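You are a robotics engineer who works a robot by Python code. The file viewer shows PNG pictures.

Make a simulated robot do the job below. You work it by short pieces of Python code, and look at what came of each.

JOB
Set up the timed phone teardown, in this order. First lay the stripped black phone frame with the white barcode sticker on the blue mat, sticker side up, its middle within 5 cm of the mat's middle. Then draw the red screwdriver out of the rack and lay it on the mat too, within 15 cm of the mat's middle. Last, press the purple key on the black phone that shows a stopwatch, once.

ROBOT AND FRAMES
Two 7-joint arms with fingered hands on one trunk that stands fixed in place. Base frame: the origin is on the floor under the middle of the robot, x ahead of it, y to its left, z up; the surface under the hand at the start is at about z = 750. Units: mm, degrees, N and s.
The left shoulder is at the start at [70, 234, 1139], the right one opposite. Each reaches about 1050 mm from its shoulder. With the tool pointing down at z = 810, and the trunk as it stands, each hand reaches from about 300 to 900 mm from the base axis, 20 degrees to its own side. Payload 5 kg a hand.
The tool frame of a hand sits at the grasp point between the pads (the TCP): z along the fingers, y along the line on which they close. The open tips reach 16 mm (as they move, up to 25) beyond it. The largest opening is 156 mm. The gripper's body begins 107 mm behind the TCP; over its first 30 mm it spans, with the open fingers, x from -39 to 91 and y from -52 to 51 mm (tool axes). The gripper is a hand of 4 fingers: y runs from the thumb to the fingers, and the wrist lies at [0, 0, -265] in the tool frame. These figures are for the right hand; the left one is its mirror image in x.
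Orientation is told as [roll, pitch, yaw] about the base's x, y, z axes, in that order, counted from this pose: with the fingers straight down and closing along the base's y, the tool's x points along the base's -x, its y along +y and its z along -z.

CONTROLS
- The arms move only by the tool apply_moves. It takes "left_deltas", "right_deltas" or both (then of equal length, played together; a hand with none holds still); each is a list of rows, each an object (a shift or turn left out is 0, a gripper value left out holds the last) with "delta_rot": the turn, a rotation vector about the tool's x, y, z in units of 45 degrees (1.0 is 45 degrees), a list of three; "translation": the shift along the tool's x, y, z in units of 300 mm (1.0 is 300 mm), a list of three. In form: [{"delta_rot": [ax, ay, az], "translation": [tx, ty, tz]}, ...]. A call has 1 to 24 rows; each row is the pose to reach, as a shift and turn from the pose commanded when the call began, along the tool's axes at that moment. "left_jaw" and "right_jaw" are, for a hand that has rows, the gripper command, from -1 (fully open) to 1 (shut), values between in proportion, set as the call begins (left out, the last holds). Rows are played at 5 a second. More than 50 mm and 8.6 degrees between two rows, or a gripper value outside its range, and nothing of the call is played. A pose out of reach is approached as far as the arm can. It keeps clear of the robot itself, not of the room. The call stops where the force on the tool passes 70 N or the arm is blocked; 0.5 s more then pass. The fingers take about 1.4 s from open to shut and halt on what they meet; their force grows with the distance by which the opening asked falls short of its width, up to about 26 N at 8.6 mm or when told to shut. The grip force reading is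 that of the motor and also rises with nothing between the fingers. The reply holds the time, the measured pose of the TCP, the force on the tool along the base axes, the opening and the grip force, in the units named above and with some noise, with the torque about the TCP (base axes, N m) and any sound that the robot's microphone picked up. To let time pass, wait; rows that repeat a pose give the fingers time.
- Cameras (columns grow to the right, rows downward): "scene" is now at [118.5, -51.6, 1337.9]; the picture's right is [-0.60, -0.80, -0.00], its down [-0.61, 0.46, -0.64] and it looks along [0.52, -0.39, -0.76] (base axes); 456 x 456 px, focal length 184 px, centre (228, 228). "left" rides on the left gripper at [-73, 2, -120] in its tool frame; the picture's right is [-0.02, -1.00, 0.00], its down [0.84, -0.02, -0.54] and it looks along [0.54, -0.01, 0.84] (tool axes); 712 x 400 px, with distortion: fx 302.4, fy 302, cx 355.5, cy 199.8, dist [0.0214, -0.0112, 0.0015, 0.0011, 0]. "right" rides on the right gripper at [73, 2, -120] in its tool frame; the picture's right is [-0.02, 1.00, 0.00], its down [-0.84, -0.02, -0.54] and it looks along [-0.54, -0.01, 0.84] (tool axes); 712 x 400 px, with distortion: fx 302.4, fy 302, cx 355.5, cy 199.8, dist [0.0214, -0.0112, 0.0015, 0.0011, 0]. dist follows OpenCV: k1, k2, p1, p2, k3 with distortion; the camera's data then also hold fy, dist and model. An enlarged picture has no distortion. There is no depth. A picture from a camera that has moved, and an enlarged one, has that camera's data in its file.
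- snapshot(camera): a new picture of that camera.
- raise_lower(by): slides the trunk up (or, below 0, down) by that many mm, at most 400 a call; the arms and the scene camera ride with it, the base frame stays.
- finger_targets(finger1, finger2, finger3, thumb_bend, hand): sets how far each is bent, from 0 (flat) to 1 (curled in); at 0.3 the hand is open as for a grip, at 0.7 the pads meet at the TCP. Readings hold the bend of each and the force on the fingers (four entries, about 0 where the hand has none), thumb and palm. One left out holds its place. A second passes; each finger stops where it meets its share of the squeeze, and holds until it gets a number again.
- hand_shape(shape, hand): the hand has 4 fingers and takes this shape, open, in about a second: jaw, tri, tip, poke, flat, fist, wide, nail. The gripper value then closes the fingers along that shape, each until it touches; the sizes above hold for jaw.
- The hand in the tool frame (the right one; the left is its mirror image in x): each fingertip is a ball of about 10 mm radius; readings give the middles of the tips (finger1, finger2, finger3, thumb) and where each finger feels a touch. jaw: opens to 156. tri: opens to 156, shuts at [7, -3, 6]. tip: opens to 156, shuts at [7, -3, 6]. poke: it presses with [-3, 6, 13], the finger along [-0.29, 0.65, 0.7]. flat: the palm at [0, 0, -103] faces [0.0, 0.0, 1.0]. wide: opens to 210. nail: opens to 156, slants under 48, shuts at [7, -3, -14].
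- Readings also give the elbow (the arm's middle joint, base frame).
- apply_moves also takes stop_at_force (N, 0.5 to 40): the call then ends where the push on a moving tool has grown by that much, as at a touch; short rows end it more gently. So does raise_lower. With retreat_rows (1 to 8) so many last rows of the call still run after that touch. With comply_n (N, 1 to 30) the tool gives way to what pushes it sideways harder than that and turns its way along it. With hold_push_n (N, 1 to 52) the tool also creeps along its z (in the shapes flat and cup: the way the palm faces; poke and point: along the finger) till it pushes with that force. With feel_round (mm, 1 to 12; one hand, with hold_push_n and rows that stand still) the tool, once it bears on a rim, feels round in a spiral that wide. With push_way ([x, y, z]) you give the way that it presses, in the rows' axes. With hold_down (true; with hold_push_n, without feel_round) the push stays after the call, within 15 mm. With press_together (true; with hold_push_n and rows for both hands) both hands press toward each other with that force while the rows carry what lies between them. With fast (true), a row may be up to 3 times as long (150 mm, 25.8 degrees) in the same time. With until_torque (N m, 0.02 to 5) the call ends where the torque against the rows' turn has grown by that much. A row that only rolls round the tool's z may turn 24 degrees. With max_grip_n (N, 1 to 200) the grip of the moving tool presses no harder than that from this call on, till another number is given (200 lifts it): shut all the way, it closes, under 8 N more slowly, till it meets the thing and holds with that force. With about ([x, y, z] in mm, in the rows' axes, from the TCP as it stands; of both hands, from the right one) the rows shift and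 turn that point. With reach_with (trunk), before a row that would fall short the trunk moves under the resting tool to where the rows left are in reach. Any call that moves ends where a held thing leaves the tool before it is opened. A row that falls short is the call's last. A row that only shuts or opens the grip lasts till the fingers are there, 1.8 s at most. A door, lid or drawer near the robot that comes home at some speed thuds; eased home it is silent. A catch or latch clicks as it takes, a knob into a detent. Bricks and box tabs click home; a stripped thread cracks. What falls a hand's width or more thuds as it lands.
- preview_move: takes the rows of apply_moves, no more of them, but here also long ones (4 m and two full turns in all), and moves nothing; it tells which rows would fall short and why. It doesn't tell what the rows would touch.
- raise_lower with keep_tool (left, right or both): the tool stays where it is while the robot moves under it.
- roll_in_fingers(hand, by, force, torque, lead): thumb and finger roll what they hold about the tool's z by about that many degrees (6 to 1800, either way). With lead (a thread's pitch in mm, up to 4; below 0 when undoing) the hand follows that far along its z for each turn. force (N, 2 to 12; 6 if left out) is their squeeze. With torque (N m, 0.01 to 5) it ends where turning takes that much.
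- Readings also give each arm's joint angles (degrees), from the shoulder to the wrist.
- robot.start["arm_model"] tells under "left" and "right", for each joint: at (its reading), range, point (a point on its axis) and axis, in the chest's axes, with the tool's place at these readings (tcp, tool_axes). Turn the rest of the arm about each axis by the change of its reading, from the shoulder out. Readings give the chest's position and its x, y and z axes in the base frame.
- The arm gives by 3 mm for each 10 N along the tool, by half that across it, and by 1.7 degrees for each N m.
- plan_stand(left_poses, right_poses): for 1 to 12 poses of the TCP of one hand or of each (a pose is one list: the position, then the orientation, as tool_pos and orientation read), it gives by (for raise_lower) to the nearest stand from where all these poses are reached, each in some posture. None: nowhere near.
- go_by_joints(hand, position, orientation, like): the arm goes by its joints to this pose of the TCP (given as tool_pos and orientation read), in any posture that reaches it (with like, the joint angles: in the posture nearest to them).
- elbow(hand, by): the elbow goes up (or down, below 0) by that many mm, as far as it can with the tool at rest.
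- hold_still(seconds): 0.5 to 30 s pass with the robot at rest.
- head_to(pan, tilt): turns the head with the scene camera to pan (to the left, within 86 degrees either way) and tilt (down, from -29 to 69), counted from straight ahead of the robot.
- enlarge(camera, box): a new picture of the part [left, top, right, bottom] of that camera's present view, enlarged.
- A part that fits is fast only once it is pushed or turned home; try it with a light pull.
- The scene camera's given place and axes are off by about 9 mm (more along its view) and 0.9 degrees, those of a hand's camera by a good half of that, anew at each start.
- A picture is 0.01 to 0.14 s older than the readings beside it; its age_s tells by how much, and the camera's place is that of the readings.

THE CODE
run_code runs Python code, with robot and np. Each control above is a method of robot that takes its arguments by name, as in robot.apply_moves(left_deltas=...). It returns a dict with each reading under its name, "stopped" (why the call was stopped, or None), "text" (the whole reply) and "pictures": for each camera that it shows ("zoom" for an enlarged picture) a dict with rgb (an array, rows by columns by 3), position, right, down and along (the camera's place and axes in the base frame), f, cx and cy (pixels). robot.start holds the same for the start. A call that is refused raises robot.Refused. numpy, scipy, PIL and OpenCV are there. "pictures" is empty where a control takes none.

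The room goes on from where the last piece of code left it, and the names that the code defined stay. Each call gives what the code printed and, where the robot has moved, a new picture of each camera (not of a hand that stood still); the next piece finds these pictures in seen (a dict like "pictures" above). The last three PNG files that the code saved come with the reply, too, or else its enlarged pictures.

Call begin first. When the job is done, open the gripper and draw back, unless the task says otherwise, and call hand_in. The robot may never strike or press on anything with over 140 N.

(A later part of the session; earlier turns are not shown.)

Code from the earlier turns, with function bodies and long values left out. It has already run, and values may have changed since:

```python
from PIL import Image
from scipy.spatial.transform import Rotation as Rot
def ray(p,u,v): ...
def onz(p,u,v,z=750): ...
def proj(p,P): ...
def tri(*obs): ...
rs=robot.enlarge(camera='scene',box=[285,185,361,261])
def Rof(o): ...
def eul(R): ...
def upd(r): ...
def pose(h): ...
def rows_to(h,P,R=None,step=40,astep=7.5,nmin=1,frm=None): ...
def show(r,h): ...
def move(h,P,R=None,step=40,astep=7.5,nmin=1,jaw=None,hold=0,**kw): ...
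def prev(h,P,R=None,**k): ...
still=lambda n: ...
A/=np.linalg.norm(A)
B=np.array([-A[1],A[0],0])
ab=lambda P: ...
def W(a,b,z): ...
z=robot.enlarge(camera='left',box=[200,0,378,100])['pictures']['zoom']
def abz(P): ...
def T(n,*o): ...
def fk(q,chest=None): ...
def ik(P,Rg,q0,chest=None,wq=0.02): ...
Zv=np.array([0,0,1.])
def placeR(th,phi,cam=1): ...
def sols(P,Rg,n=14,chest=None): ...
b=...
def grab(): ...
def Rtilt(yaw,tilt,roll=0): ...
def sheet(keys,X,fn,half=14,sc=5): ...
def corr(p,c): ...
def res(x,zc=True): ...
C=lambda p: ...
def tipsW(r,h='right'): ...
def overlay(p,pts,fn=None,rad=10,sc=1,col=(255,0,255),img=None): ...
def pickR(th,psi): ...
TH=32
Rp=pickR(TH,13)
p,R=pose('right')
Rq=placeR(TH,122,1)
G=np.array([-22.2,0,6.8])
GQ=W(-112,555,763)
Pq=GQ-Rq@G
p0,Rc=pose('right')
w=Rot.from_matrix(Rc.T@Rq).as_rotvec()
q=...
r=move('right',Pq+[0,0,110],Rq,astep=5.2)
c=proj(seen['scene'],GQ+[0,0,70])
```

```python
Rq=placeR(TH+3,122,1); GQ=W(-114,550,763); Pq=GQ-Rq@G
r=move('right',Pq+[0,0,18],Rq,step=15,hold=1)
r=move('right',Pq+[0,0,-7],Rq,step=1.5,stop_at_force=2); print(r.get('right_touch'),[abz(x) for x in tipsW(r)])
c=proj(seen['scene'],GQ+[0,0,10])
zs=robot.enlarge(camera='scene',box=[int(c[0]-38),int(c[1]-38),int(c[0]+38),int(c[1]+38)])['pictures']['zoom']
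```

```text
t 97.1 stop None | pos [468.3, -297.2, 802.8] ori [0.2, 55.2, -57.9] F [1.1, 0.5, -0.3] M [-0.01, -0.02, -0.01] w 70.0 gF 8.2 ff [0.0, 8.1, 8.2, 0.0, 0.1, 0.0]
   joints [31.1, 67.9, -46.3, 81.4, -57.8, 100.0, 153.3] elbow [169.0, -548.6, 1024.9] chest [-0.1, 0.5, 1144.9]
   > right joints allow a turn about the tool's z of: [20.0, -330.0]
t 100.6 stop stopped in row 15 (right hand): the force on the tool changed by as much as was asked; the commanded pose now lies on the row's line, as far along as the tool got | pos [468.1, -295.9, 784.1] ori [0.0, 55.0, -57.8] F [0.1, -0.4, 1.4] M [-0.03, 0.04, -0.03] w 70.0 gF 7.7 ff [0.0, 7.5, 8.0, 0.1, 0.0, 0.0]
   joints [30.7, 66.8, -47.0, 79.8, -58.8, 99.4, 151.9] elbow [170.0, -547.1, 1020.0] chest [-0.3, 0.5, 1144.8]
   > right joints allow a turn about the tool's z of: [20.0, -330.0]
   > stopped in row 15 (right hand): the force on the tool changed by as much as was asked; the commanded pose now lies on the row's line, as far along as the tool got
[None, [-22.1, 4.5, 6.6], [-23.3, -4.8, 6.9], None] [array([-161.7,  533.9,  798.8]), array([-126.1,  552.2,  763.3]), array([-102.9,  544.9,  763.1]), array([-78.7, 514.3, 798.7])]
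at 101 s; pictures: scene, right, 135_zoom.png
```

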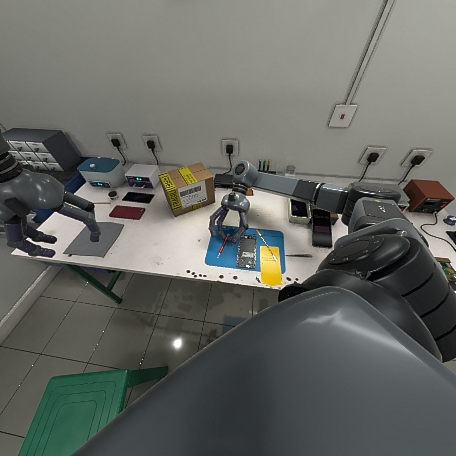

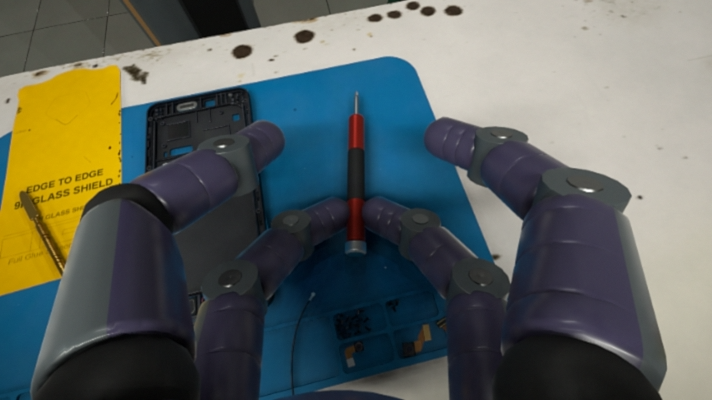

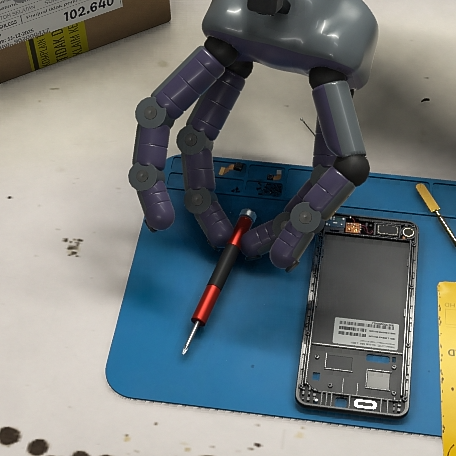

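```python
for bnd in (0.68,0.668,0.655):
    r=upd(robot.finger_targets(finger2=bnd,finger3=bnd,hand='right')); print(bnd,r['stopped'],r['right_finger forces'],r['right_fingertips'],r.get('right_touch'),r['right_contact_force'],[l for l in r['text'].split('\n') if 'sound' in l or 'heard' in l])
r=upd(robot.hold_still(seconds=1.5))
a=robot.enlarge(camera='right',box=[178,70,534,270])['pictures']['zoom']
zs=robot.enlarge(camera='scene',box=[int(c[0]-38),int(c[1]-38),int(c[0]+38),int(c[1]+38)])['pictures']['zoom']
```

```text
0.68 None [0.0, 2.2, 2.5, 0.1, 0.0, 0.0] [[22.2, 42.3, 6.1], [-21.0, 13.4, 5.7], [-22.2, -12.6, 6.1], [22.1, -43.0, 6.1]] [None, [-23.3, 5.1, 8.0], [-22.7, -6.8, 8.6], None] [-0.1, -0.2, -0.4] []
0.668 None [0.1, 0.2, 0.2, 0.0, 0.0, 0.0] [[22.2, 42.3, 6.1], [-21.7, 16.7, 6.7], [-22.6, -16.7, 6.5], [22.1, -43.0, 6.1]] None [-0.3, 0.4, 0.9] []
0.655 None [0.0, 0.2, 0.3, 0.0, 0.1, 0.0] [[22.2, 42.3, 6.1], [-21.8, 19.1, 5.2], [-22.4, -19.4, 5.9], [22.1, -43.0, 6.1]] None [-0.8, -0.6, 0.0] []
at 106 s; pictures: scene, 141_zoom.png, 142_zoom.png
```

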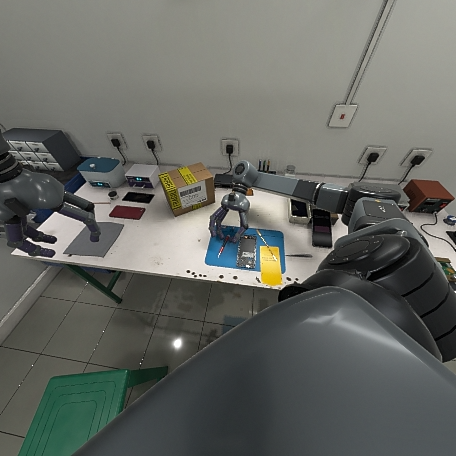

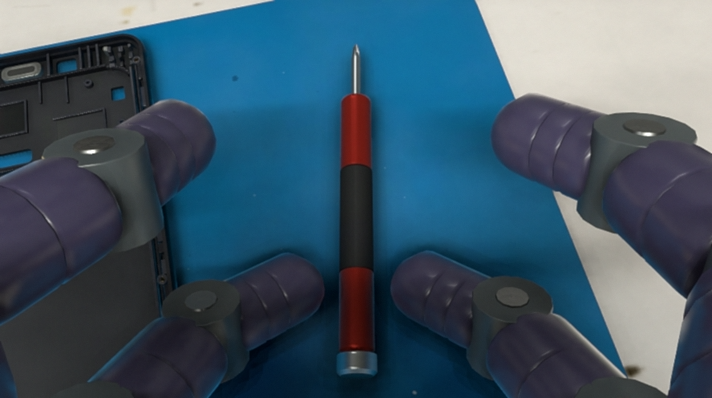

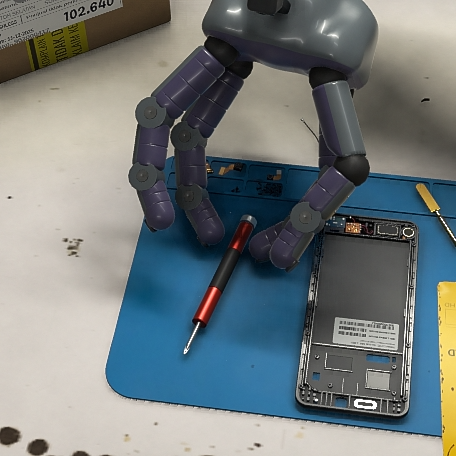

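```python
p,R=pose('right')
r=move('right',p+[0,0,20],R,step=4)
r=move('right',p+[0,0,120],R,step=25)
r=move('right',W(-40,540,930),[0,0,-44.5],astep=6,hold=2)
RM=robot.snapshot(camera='right')['pictures']['right']
```

```text
t 107.8 stop None | pos [466.9, -296.8, 804.4] ori [0.1, 54.9, -57.5] F [-0.6, -0.1, -0.2] M [-0.03, -0.04, -0.01] w 70.0 gF 0.0 ff [0.0, 0.0, 0.0, 0.0, 0.1, 0.0]
   joints [31.5, 67.9, -46.3, 81.6, -58.0, 100.4, 153.4] elbow [167.6, -550.6, 1024.3] chest [-0.1, 0.5, 1144.9]
   > right joints allow a turn about the tool's z of: [20.0, -330.0]
t 109.0 stop None | pos [470.3, -296.8, 902.8] ori [0.3, 54.7, -57.9] F [0.0, 1.1, -0.1] M [0.01, 0.02, -0.04] w 70.0 gF 0.1 ff [0.0, 0.0, 0.0, 0.0, 0.1, 0.0]
   joints [36.3, 71.9, -42.7, 87.2, -53.1, 104.5, 161.9] elbow [169.0, -561.9, 1054.1] chest [-0.2, 0.7, 1144.9]
   > right joints allow a turn about the tool's z of: [10.0, -340.0]
t 111.6 stop None | pos [413.1, -349.1, 932.9] ori [0.1, 0.2, -44.2] F [0.2, 0.3, -0.7] M [0.05, -0.01, 0.02] w 70.0 gF 0.0 ff [0.0, 0.0, 0.0, 0.0, 0.0, 0.0]
   joints [41.3, 101.0, -37.0, 125.4, -80.4, 89.1, 162.6] elbow [56.0, -581.6, 1194.4] chest [1.5, -0.1, 1145.0]
   > right joints allow a turn about the tool's z of: [10.0, -330.0]
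at 112 s; pictures: scene, right
```

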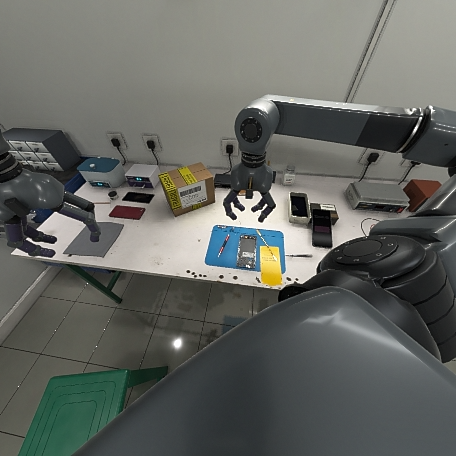

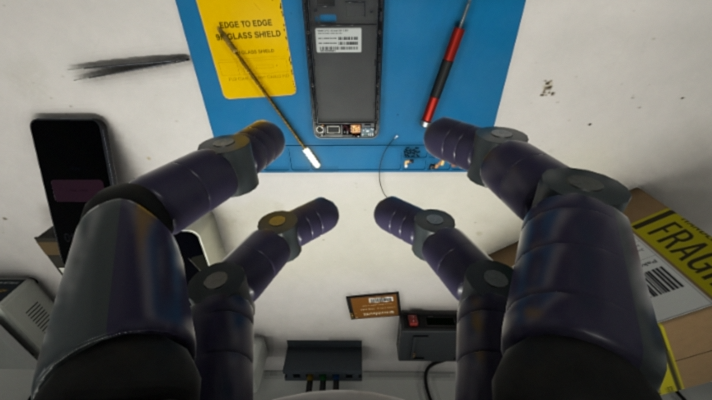

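```python
cm=C(RM)
print('mat back',[ab(onz(cm,*q,752.5)) for q in [(300,172),(440,170)]],'left',ab(onz(cm,507,70,752.5)),'right',ab(onz(cm,193,70,752.5)))
print('cap',ab(onz(cm,425,126,758)),'tip side',ab(onz(cm,467,5,758)),'frame far end',ab(onz(cm,346,138,757)))
r=move('right',W(200,540,930),[0,0,-44.5],jaw=-1,hold=3)
PA=robot.snapshot(camera='right')['pictures']['right']
c=proj(C(PA),W(265,650,775));print(c)
pa=robot.enlarge(camera='right',box=[int(c[0]-160),int(c[1]-90),int(c[0]+160),int(c[1]+90)])['pictures']['zoom']
r=move('right',W(290,600,900),[0,0,-44.5],hold=3)
PB=robot.snapshot(camera='right')['pictures']['right']
c=proj(C(PB),W(265,650,775));print(c)
pb=robot.enlarge(camera='right',box=[int(c[0]-200),max(0,int(c[1]-112)),int(c[0]+200),max(0,int(c[1]-112))+225])['pictures']['zoom']
```

```text
mat back [array([ 26.6, 627.9]), array([-135.9,  626.8])] left [-184.6  520.1] right [117.5 515.7]
cap [-111.8  572.2] tip side [-135.5  467. ] frame far end [-28.9 584.9]
t 113.9 stop None | pos [244.0, -521.3, 929.1] ori [-0.1, 0.1, -44.6] F [-0.2, 0.0, -0.3] M [0.0, 0.0, -0.01] w 154.9 gF 0.0 ff [0.0, 0.0, 0.0, 0.1, 0.0, 0.0]
   joints [69.8, 143.2, -74.3, 130.0, -75.5, 82.5, 122.6] elbow [-173.0, -467.3, 1242.7] chest [1.3, -1.0, 1143.4]
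   > right joints allow a turn about the tool's z of: [50.0, -290.0]
[302.1 202.3]
t 115.1 stop None | pos [225.1, -626.4, 901.7] ori [-0.2, 0.2, -44.6] F [-0.2, 0.0, 0.2] M [-0.03, -0.02, 0.01] w 154.9 gF 0.0 ff [0.0, 0.0, 0.0, 0.1, 0.0, 0.0]
   joints [69.8, 141.0, -81.2, 115.4, -77.6, 79.9, 109.0] elbow [-163.5, -481.3, 1232.5] chest [-0.4, 0.4, 1143.7]
   > right joints allow a turn about the tool's z of: [70.0, -280.0]
[382.  163.3]
at 115 s; pictures: scene, right, 151_zoom.png, 154_zoom.png
```

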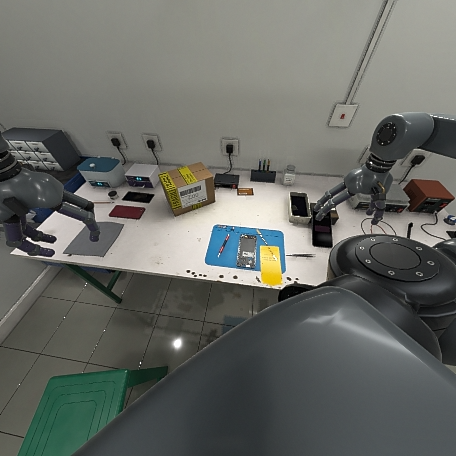

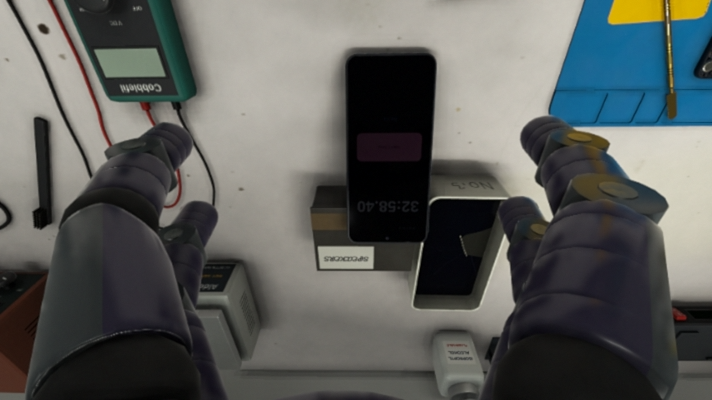

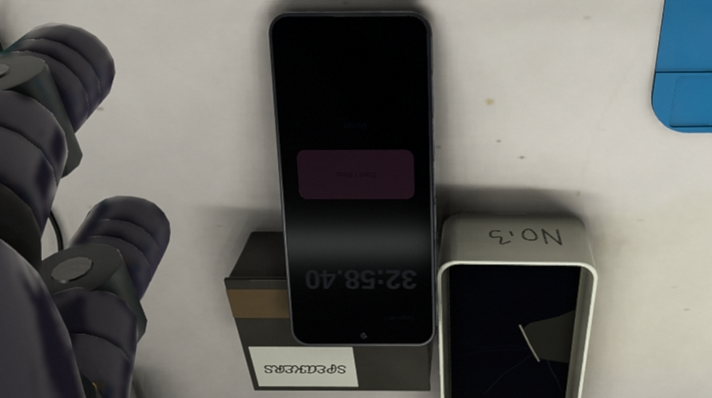

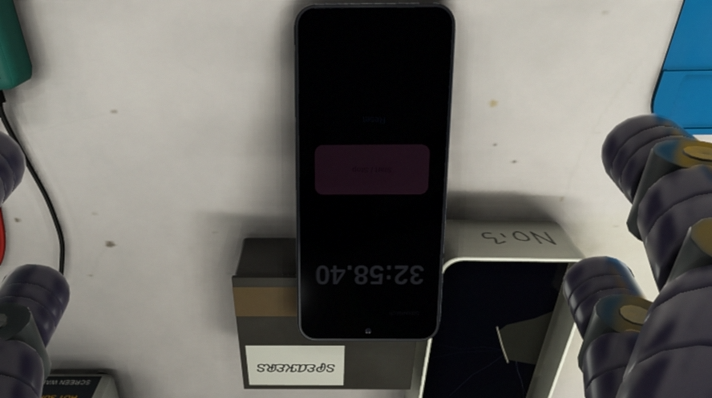

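```python
def bright(im,g=0.45): return (255*(im/255.)**g).astype(np.uint8)
pz=robot.enlarge(camera='right',box=[300,90,480,250])['pictures']['zoom']
Image.fromarray(bright(pz['rgb'])[::-1,::-1]).save('ph.png')
ca,cb=C(pa),C(pb)
pp=dict(k1=((297,150),(314,145)),k2=((415,150),(429,145)),k3=((413,199),(428,194)),k4=((299,199),(316,194)),kc=((356,174.5),(372,169.5)),notch=((363,336),(368,331)),reset=((357,126),(374,120)),dot=((348,287),(357,282)),
 bottom=((351,14),(375,6)),spot=((490,102),(493,103)),label=((248,346),(245,345)),boxc=((224,278),(232,275)))
PP={k:T(k,(ca,*v[0]),(cb,*v[1])) for k,v in pp.items()}
sc=rs['pictures']['zoom']
print(proj(sc,PP['kc']),proj(sc,PP['notch']))
```

```text
k1 [288.7 617.6 780.1] [0.3, 0.3]
k2 [231.2 619.1 778.8] [0.2, 0.2]
k3 [232.2 639.  792.5] [0.6, 0.6]
k4 [288.  638.3 792.6] [0.5, 0.5]
kc [259.9 628.4 786.3] [0.4, 0.4]
notch [261.2 708.5 814.9] [0.5, 0.5]
reset [258.8 607.  775.7] [0.1, 0.1]
dot [267.2 682.6 806.5] [0.4, 0.4]
bottom [258.9 558.2 757. ] [0.2, 0.2]
spot [194.4 606.5 751.9] [0.2, 0.2]
label [331.6 733.2 797.6] [0.5, 0.5]
boxc [334.2 684.  796.9] [0.3, 0.3]
[224.5 259.8] [219.7 143.3]
at 115 s; pictures: ph.png
```

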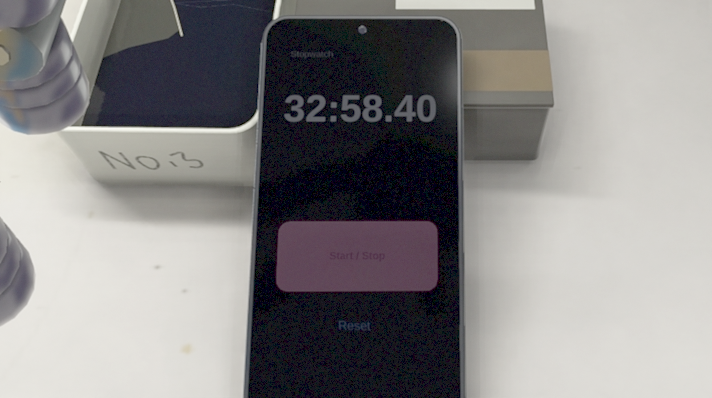

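```python
r=move('right',W(240,620,930),[0,0,-44.5])
r=upd(robot.hand_shape(shape='poke',hand='right')); print(r['text'])
c=proj(robot.snapshot(camera='scene')['pictures']['scene'],pose('right')[0]+[0,0,40])
zs=robot.enlarge(camera='scene',box=[int(c[0]-50),int(c[1]-50),int(c[0]+50),int(c[1]+50)])['pictures']['zoom']
```

```text
t 116.0 stop None | pos [275.7, -605.4, 928.9] ori [-0.1, -0.1, -44.6] F [0.4, 0.0, -0.3] M [-0.02, 0.01, 0.01] w 154.9 gF 0.1 ff [0.1, 0.1, 0.1, 0.1, 0.0, 0.1]
   joints [68.5, 134.4, -74.7, 114.9, -76.8, 83.3, 116.3] elbow [-138.0, -508.2, 1236.8] chest [-0.3, -0.7, 1146.0]
   > right joints allow a turn about the tool's z of: [60.0, -290.0]
time: 117.6
left_tool_pos: [559.8, 98.4, 1001.2]
left_orientation: [0.1, 0.2, -9.7]
left_contact_force: [0.1, 0.7, 0.6]
left_moment: [0.0, -0.06, -0.02]
left_grip_width: 73.5
left_gripper_force: 0.1
left_shape: jaw
left_bend: [0.51, 0.51, 0.51, 0.51]
left_finger forces: [0.0, 0.0, 0.0, 0.0, 0.0, 0.1]
left_fingertips: [[-21.5, 46.8, 5.8], [22.1, 46.9, 5.8], [21.3, -46.7, 6.9], [-21.6, -46.8, 6.0]]
left_joint angles: [90.8, 42.8, -75.6, 96.5, -87.8, 105.0, -45.8]
left_elbow: [347.5, 448.0, 1155.7]
right_tool_pos: [275.8, -605.6, 929.0]
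right_orientation: [0.0, -0.2, -44.6]
right_contact_force: [0.5, -0.2, 0.7]
right_moment: [-0.02, 0.0, -0.01]
right_grip_width: 0.0
right_gripper_force: 0.1
right_shape: poke
right_bend: [0.8, 0.8, 0.81, 0.28]
right_finger forces: [0.0, 0.0, 0.0, 0.0, 0.0, 0.0]
right_fingertips: [[21.7, 12.5, -36.1], [-21.8, 12.7, -36.0], [-22.5, -12.1, -38.7], [1.9, 1.4, 7.5]]
right_joint angles: [68.5, 134.5, -74.8, 114.9, -76.8, 83.2, 116.2]
right_elbow: [-132.2, -506.8, 1234.6]
trunk travel left (down, up): [-531.0, 409.0]
chest position: [-0.2, -0.4, 1146.0]
chest axes: [[1.0, 0.0, -0.0001], [0.0, 1.0, 0.0001], [0.0001, -0.0001, 1.0]]
head pan, tilt: [-36.9, 49.9]
at 118 s; pictures: scene, right, 160_zoom.png
```

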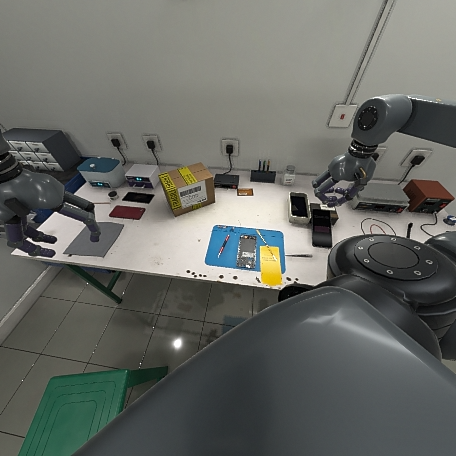

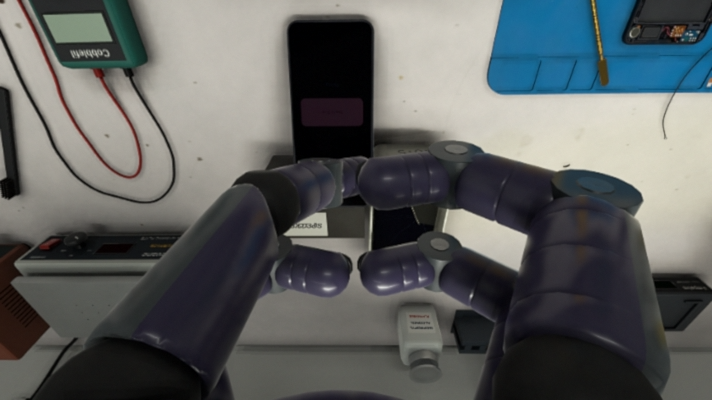

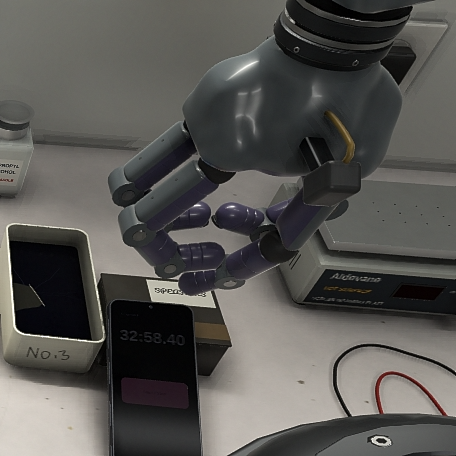

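```python
KC=W(260,628.6,785.3)
sl=np.radians(21); NN=-np.sin(sl)*B+np.cos(sl)*Zv
Rk=Rot.from_rotvec(-A*np.radians(0)).as_matrix()@Rof([0,0,-44.5])
def tilt_to(R,zd):
    zd=zd/np.linalg.norm(zd);ax=np.cross(R[:,2],zd);an=np.arcsin(np.linalg.norm(ax))
    return Rot.from_rotvec(ax/np.linalg.norm(ax)*an).as_matrix()@R
Rk=tilt_to(Rof([0,0,-44.5]),-Zv+np.tan(np.radians(14))*B+np.tan(np.radians(12))*A)
TT=np.array([1.9,1.4,7.5])
DD=-np.sin(np.radians(12))*B+np.cos(np.radians(12))*Zv   # way back from the key
def Pk(d): return KC+10*NN+d*DD-Rk@TT
for n,x in dict(f1=[21.7,12.5,-36],f2=[-21.8,12.7,-36],f3=[-22.5,-12,-38.7],dip2=[-22,48,-36],pip2=[-22,70,-62],tdip=[12,-22,-16]).items():
    X=Pk(0)+Rk@np.array(x);print(n,abz(X),'above screen',round((X-KC)@NN,1))
prev('right',Pk(0),Rk)
r=move('right',Pk(25),Rk,step=20,hold=3)
tp=tipsW(r);print('tip',abz(tp[3]),'aim',abz(tp[3]-10*NN-DD*((tp[3]-10*NN-KC)@NN)/(DD@NN)))
c=proj(robot.snapshot(camera='scene')['pictures']['scene'],KC+[0,0,20])
zs=robot.enlarge(camera='scene',box=[int(c[0]-38),int(c[1]-38),int(c[0]+38),int(c[1]+38)])['pictures']['zoom']
pk=robot.enlarge(camera='right',box=[218,70,502,230])['pictures']['zoom']
im=overlay(C(pk),[tp[3]],img=bright(pk['rgb'],0.6)); overlay(C(pk),[KC],'ov.png',rad=1.5,col=(0,255,255),img=im)
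Image.fromarray(bright(zs['rgb'],0.7)).save('ov2.png')
```

```text
f1 [240.8 595.8 829. ] above screen 52.6
f2 [239.6 638.  839.3] above screen 47.1
f3 [263.2 637.4 847. ] above screen 54.5
dip2 [205.  639.1 832.2] above screen 40.1
pip2 [178.2 633.5 852.5] above screen 61.0
tdip [278.4 609.  819.3] above screen 38.7
every row is in reach
right fingertips at the last pose, as now bent (base frame): [[256.0, -589.0, 830.0], [287.0, -618.0, 840.0], [271.0, -634.0, 847.0], [265.0, -622.0, 795.0]]
t 119.5 stop None | pos [262.5, -619.5, 828.1] ori [-11.5, -13.9, -43.3] F [0.7, -0.6, -0.1] M [-0.01, 0.02, -0.04] w 0.0 gF 0.1 ff [0.1, 0.0, 0.1, 0.0, 0.1, 0.1]
   joints [64.7, 135.7, -85.0, 126.2, -101.9, 65.0, 132.1] elbow [-133.8, -503.0, 1247.7] chest [0.1, -0.5, 1145.9]
   > right joints allow a turn about the tool's z of: [40.0, -300.0]
tip [260.4 622.  820.6] aim [260.4 630.9 786.2]
at 120 s; pictures: scene, right, ov.png, ov2.png
```

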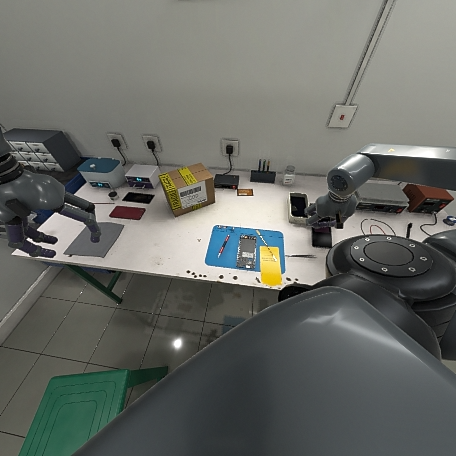

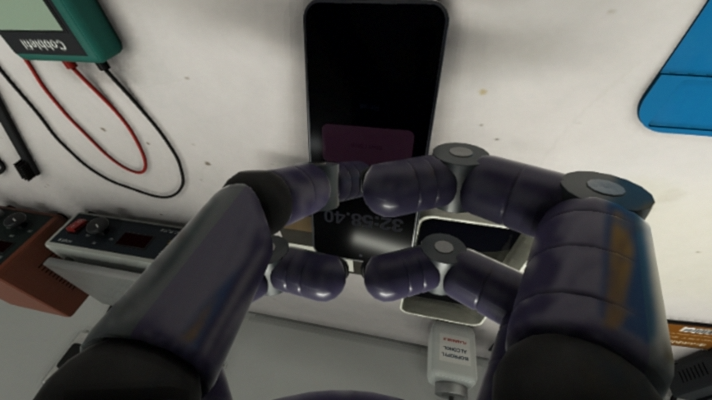

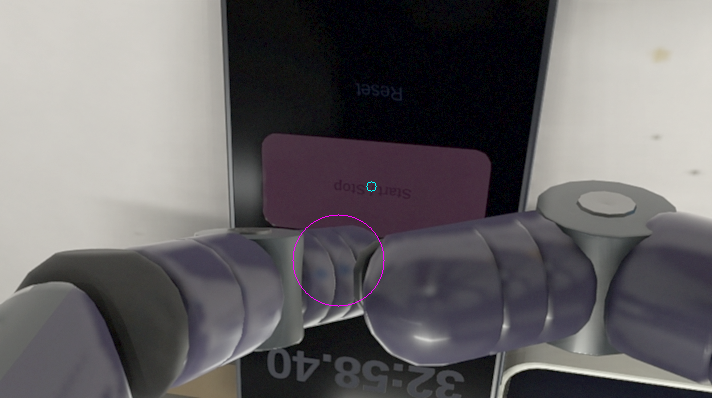

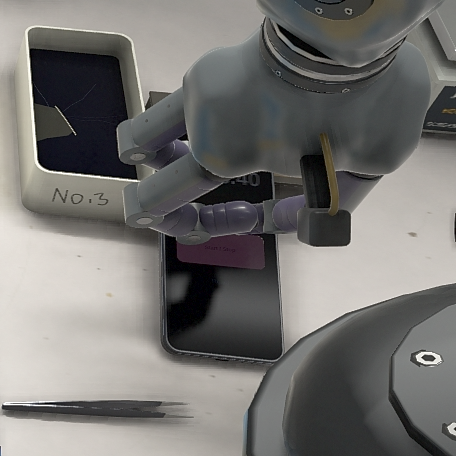

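```python
r=move('right',Pk(7),Rk,step=3,stop_at_force=2.5,hold=2)
tp=tipsW(r);gap=(tp[3]-KC)@NN-10;print('gap',gap,'aim',abz(tp[3]-10*NN-DD*gap/(DD@NN)))
if r['stopped'] is None:
    p,R=pose('right');dt=R.T@(-DD)
    ds=[1.0*i for i in range(1,16)];ds+=[15-5,15-14,15-28,15-40]
    rows=[dict(translation=list(map(float,dt*d/300)),delta_rot=[0,0,0]) for d in ds]
    r=upd(robot.apply_moves(right_deltas=rows,stop_at_force=3,retreat_rows=4)); print(r['text'])
    tp=tipsW(r);print('gap after',(tp[3]-KC)@NN-10)
pk=robot.enlarge(camera='right',box=[218,70,502,230])['pictures']['zoom']
Image.fromarray(bright(pk['rgb'],0.6)[::-1,::-1]).save('ov.png')
```

```text
t 121.6 stop None | pos [262.0, -620.6, 809.0] ori [-12.1, -13.4, -43.0] F [-0.2, -0.5, 0.1] M [0.04, 0.02, 0.04] w 0.0 gF 0.0 ff [0.0, 0.0, 0.1, 0.1, 0.1, 0.1]
   joints [63.6, 133.6, -86.6, 125.3, -103.6, 63.8, 133.8] elbow [-125.5, -510.9, 1247.4] chest [0.1, -0.3, 1145.9]
   > right joints allow a turn about the tool's z of: [40.0, -310.0]
gap 7.358292771275703 aim [261.6 627.5 784.9]
time: 125.3
left_tool_pos: [559.9, 98.4, 1001.1]
left_orientation: [0.1, 0.2, -9.7]
left_contact_force: [-0.5, -0.1, -1.1]
left_moment: [-0.02, 0.01, 0.01]
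left_grip_width: 73.5
left_gripper_force: 0.0
left_shape: jaw
left_bend: [0.51, 0.51, 0.51, 0.51]
left_finger forces: [0.0, 0.0, 0.0, 0.1, 0.0, 0.0]
left_fingertips: [[-21.5, 46.8, 5.8], [22.1, 46.9, 5.8], [21.3, -46.7, 6.9], [-21.6, -46.8, 6.0]]
left_joint angles: [90.6, 42.9, -75.7, 96.6, -87.9, 104.8, -45.8]
left_elbow: [346.4, 450.1, 1155.2]
right_tool_pos: [255.7, -616.6, 839.1]
right_orientation: [-12.1, -13.4, -43.0]
right_contact_force: [-0.1, -0.7, 0.3]
right_moment: [0.0, 0.0, 0.02]
right_grip_width: 0.0
right_gripper_force: 0.0
right_shape: poke
right_bend: [0.81, 0.81, 0.8, 0.3]
right_finger forces: [0.0, 0.0, 0.0, 0.0, 0.0, 0.0]
right_fingertips: [[22.5, 12.7, -40.1], [-22.1, 13.3, -39.6], [-21.6, -13.2, -38.7], [0.3, -0.4, 6.1]]
right_joint angles: [63.6, 137.1, -83.0, 127.3, -100.3, 66.1, 131.6]
right_elbow: [-139.2, -497.6, 1253.5]
right joints allow a turn about the tool's z of: [40.0, -300.0]
a touch in row 10; it went on from row 16
trunk travel left (down, up): [-533.0, 407.0]
chest position: [0.3, -0.4, 1145.9]
chest axes: [[1.0, 0.0, -0.0002], [0.0, 1.0, 0.0001], [0.0002, -0.0001, 1.0]]
head pan, tilt: [-36.9, 49.9]
heard: click
gap after 39.55580239599734
at 125 s; pictures: scene, right, ov.png
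```

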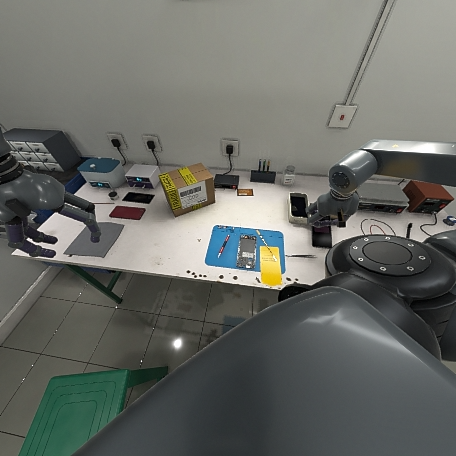

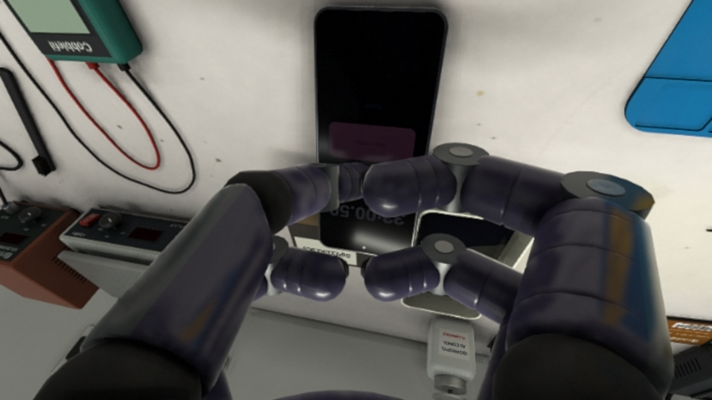

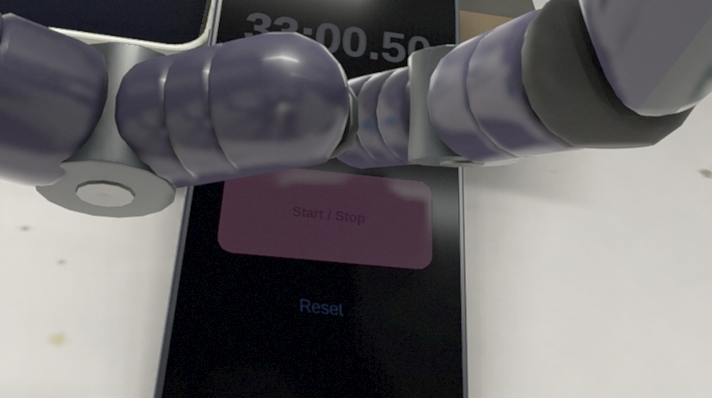

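```python
r=move('right',W(270,600,930),[0,0,-44.5])
r=upd(robot.hand_shape(shape='jaw',hand='right'))
r=upd(robot.apply_moves(left_deltas=still(4),right_deltas=still(4),left_jaw=-1,right_jaw=-1))
ims=[]
for i in range(2):
    s=robot.snapshot(camera='right');c=proj(C(s['pictures']['right']),KC)
    z=robot.enlarge(camera='right',box=[int(c[0]-178),int(c[1]-100),int(c[0]+178),int(c[1]+100)])
    print(z['text'][-60:],s['time'],'key expected at',proj(C(z['pictures']['zoom']),KC))
    ims.append(bright(overlay(C(z['pictures']['zoom']),[KC],rad=1.5,col=(0,255,255)),0.6)[::-1,::-1])
    r=upd(robot.hold_still(seconds=2))
Image.fromarray(np.vstack(ims)).save('ph.png')
r=move('right',W(200,720,1060),[0,0,-20])
a=robot.enlarge(camera='scene',box=[190,205,300,315])['pictures']['zoom']
b=robot.enlarge(camera='scene',box=[200,130,350,280])['pictures']['zoom']
Image.fromarray(np.hstack([a['rgb'],b['rgb']])).save('end.png')
FIN=a
```

```text
t 126.5 stop None | pos [240.9, -610.6, 931.5] ori [0.0, -0.2, -44.2] F [-0.4, -0.3, 0.0] M [0.04, 0.01, 0.01] w 0.0 gF 0.0 ff [0.1, 0.0, 0.1, 0.0, 0.1, 0.1]
   joints [68.7, 140.7, -77.0, 117.2, -75.9, 81.6, 111.6] elbow [-163.5, -483.4, 1248.1] chest [0.1, -0.7, 1149.6]
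   > right joints allow a turn about the tool's z of: [60.0, -280.0]
Traceback (most recent call last):
  File "code47", line 9, in <module>
    print(z['text'][-60:],s['time'],'key expected at',proj(C(z['pictures']['zoom']),KC))
                          ~^^^^^^^^
KeyError: 'time'
at 130 s; pictures: scene, right, left, 176_zoom.png
```

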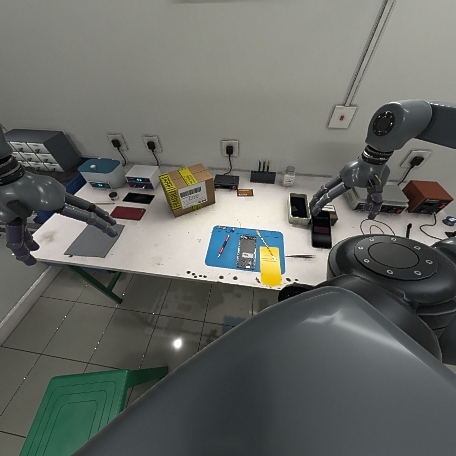

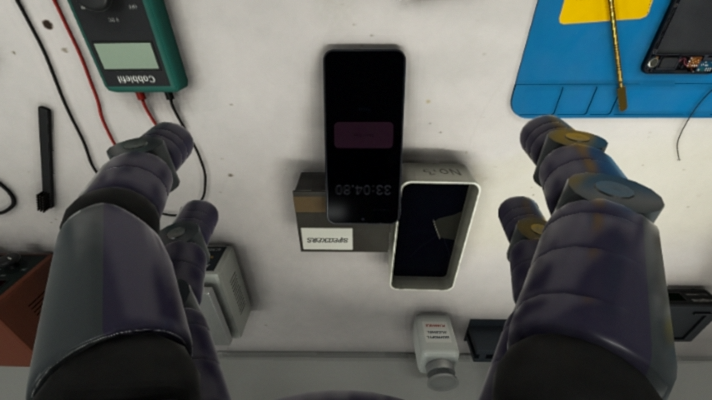

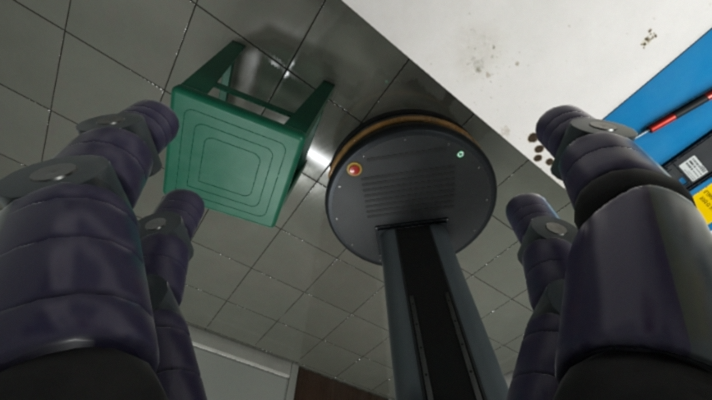

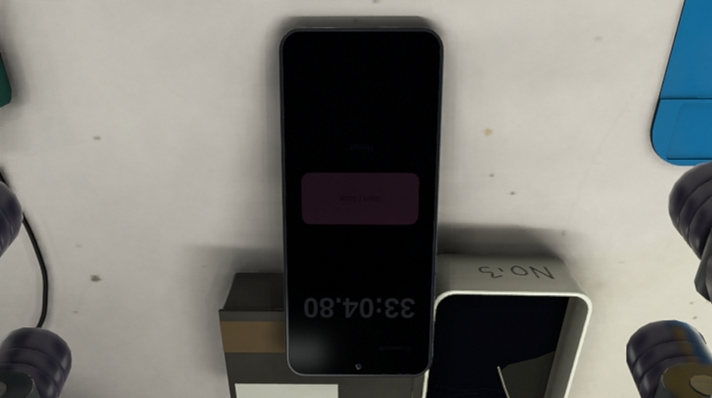

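```python
print('key now',abz(onz(C(z['pictures']['zoom']),360,198.5,785.3)),'before',abz(KC))
r=move('right',W(200,700,1050),[0,0,-20])
a=robot.enlarge(camera='scene',box=[190,205,300,315])['pictures']['zoom']
b=robot.enlarge(camera='scene',box=[200,130,350,280])['pictures']['zoom']
mid=np.array([-33,531.]);print('frame',np.linalg.norm(np.array([-28,517])-mid),'driver mid/tip/cap',[round(np.linalg.norm(np.array(x)-mid)) for x in [(-124,517),(-136,462),(-112,572)]])
```

```text
key now [259.4 628.3 785.3] before [260.  628.6 785.3]
t 131.1 stop None | pos [357.7, -636.4, 1051.2] ori [0.0, 0.2, -20.2] F [-0.3, 0.6, -0.5] M [-0.02, 0.0, 0.0] w 155.5 gF 0.0 ff [0.0, 0.0, 0.0, 0.0, 0.0, 0.1]
   joints [61.6, 118.8, -52.8, 96.9, -75.2, 100.0, 94.1] elbow [-50.4, -554.4, 1234.9] chest [1.1, -0.3, 1149.6]
   > right joints allow a turn about the tool's z of: [80.0, -260.0]
frame 14.866068747318506 driver mid/tip/cap [92, 124, 89]
at 131 s; pictures: scene, right, 179_zoom.png, 180_zoom.png
```

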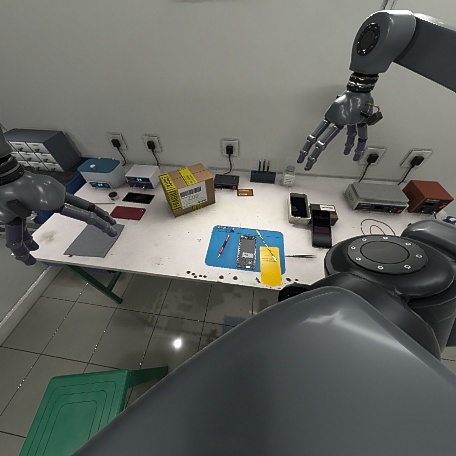

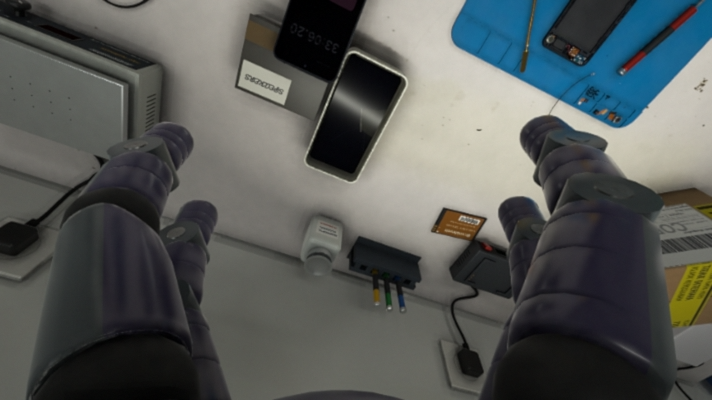

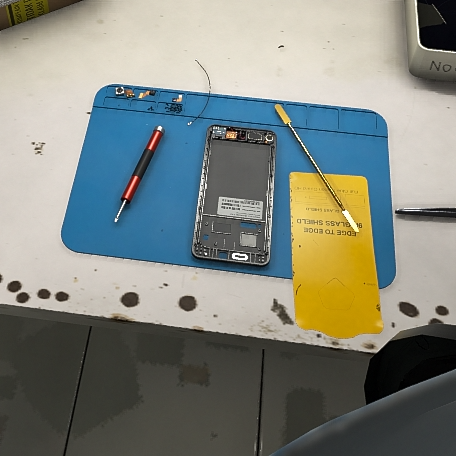

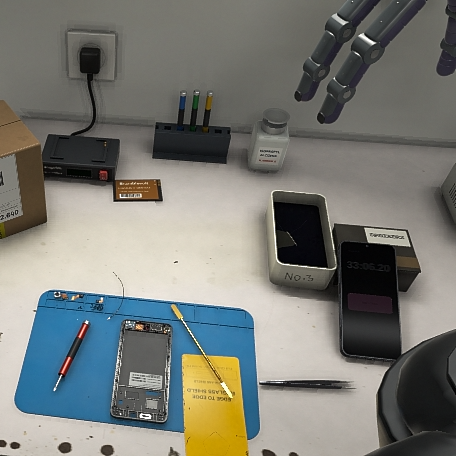

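Request:
hand_in()

```text
Handed in.
```

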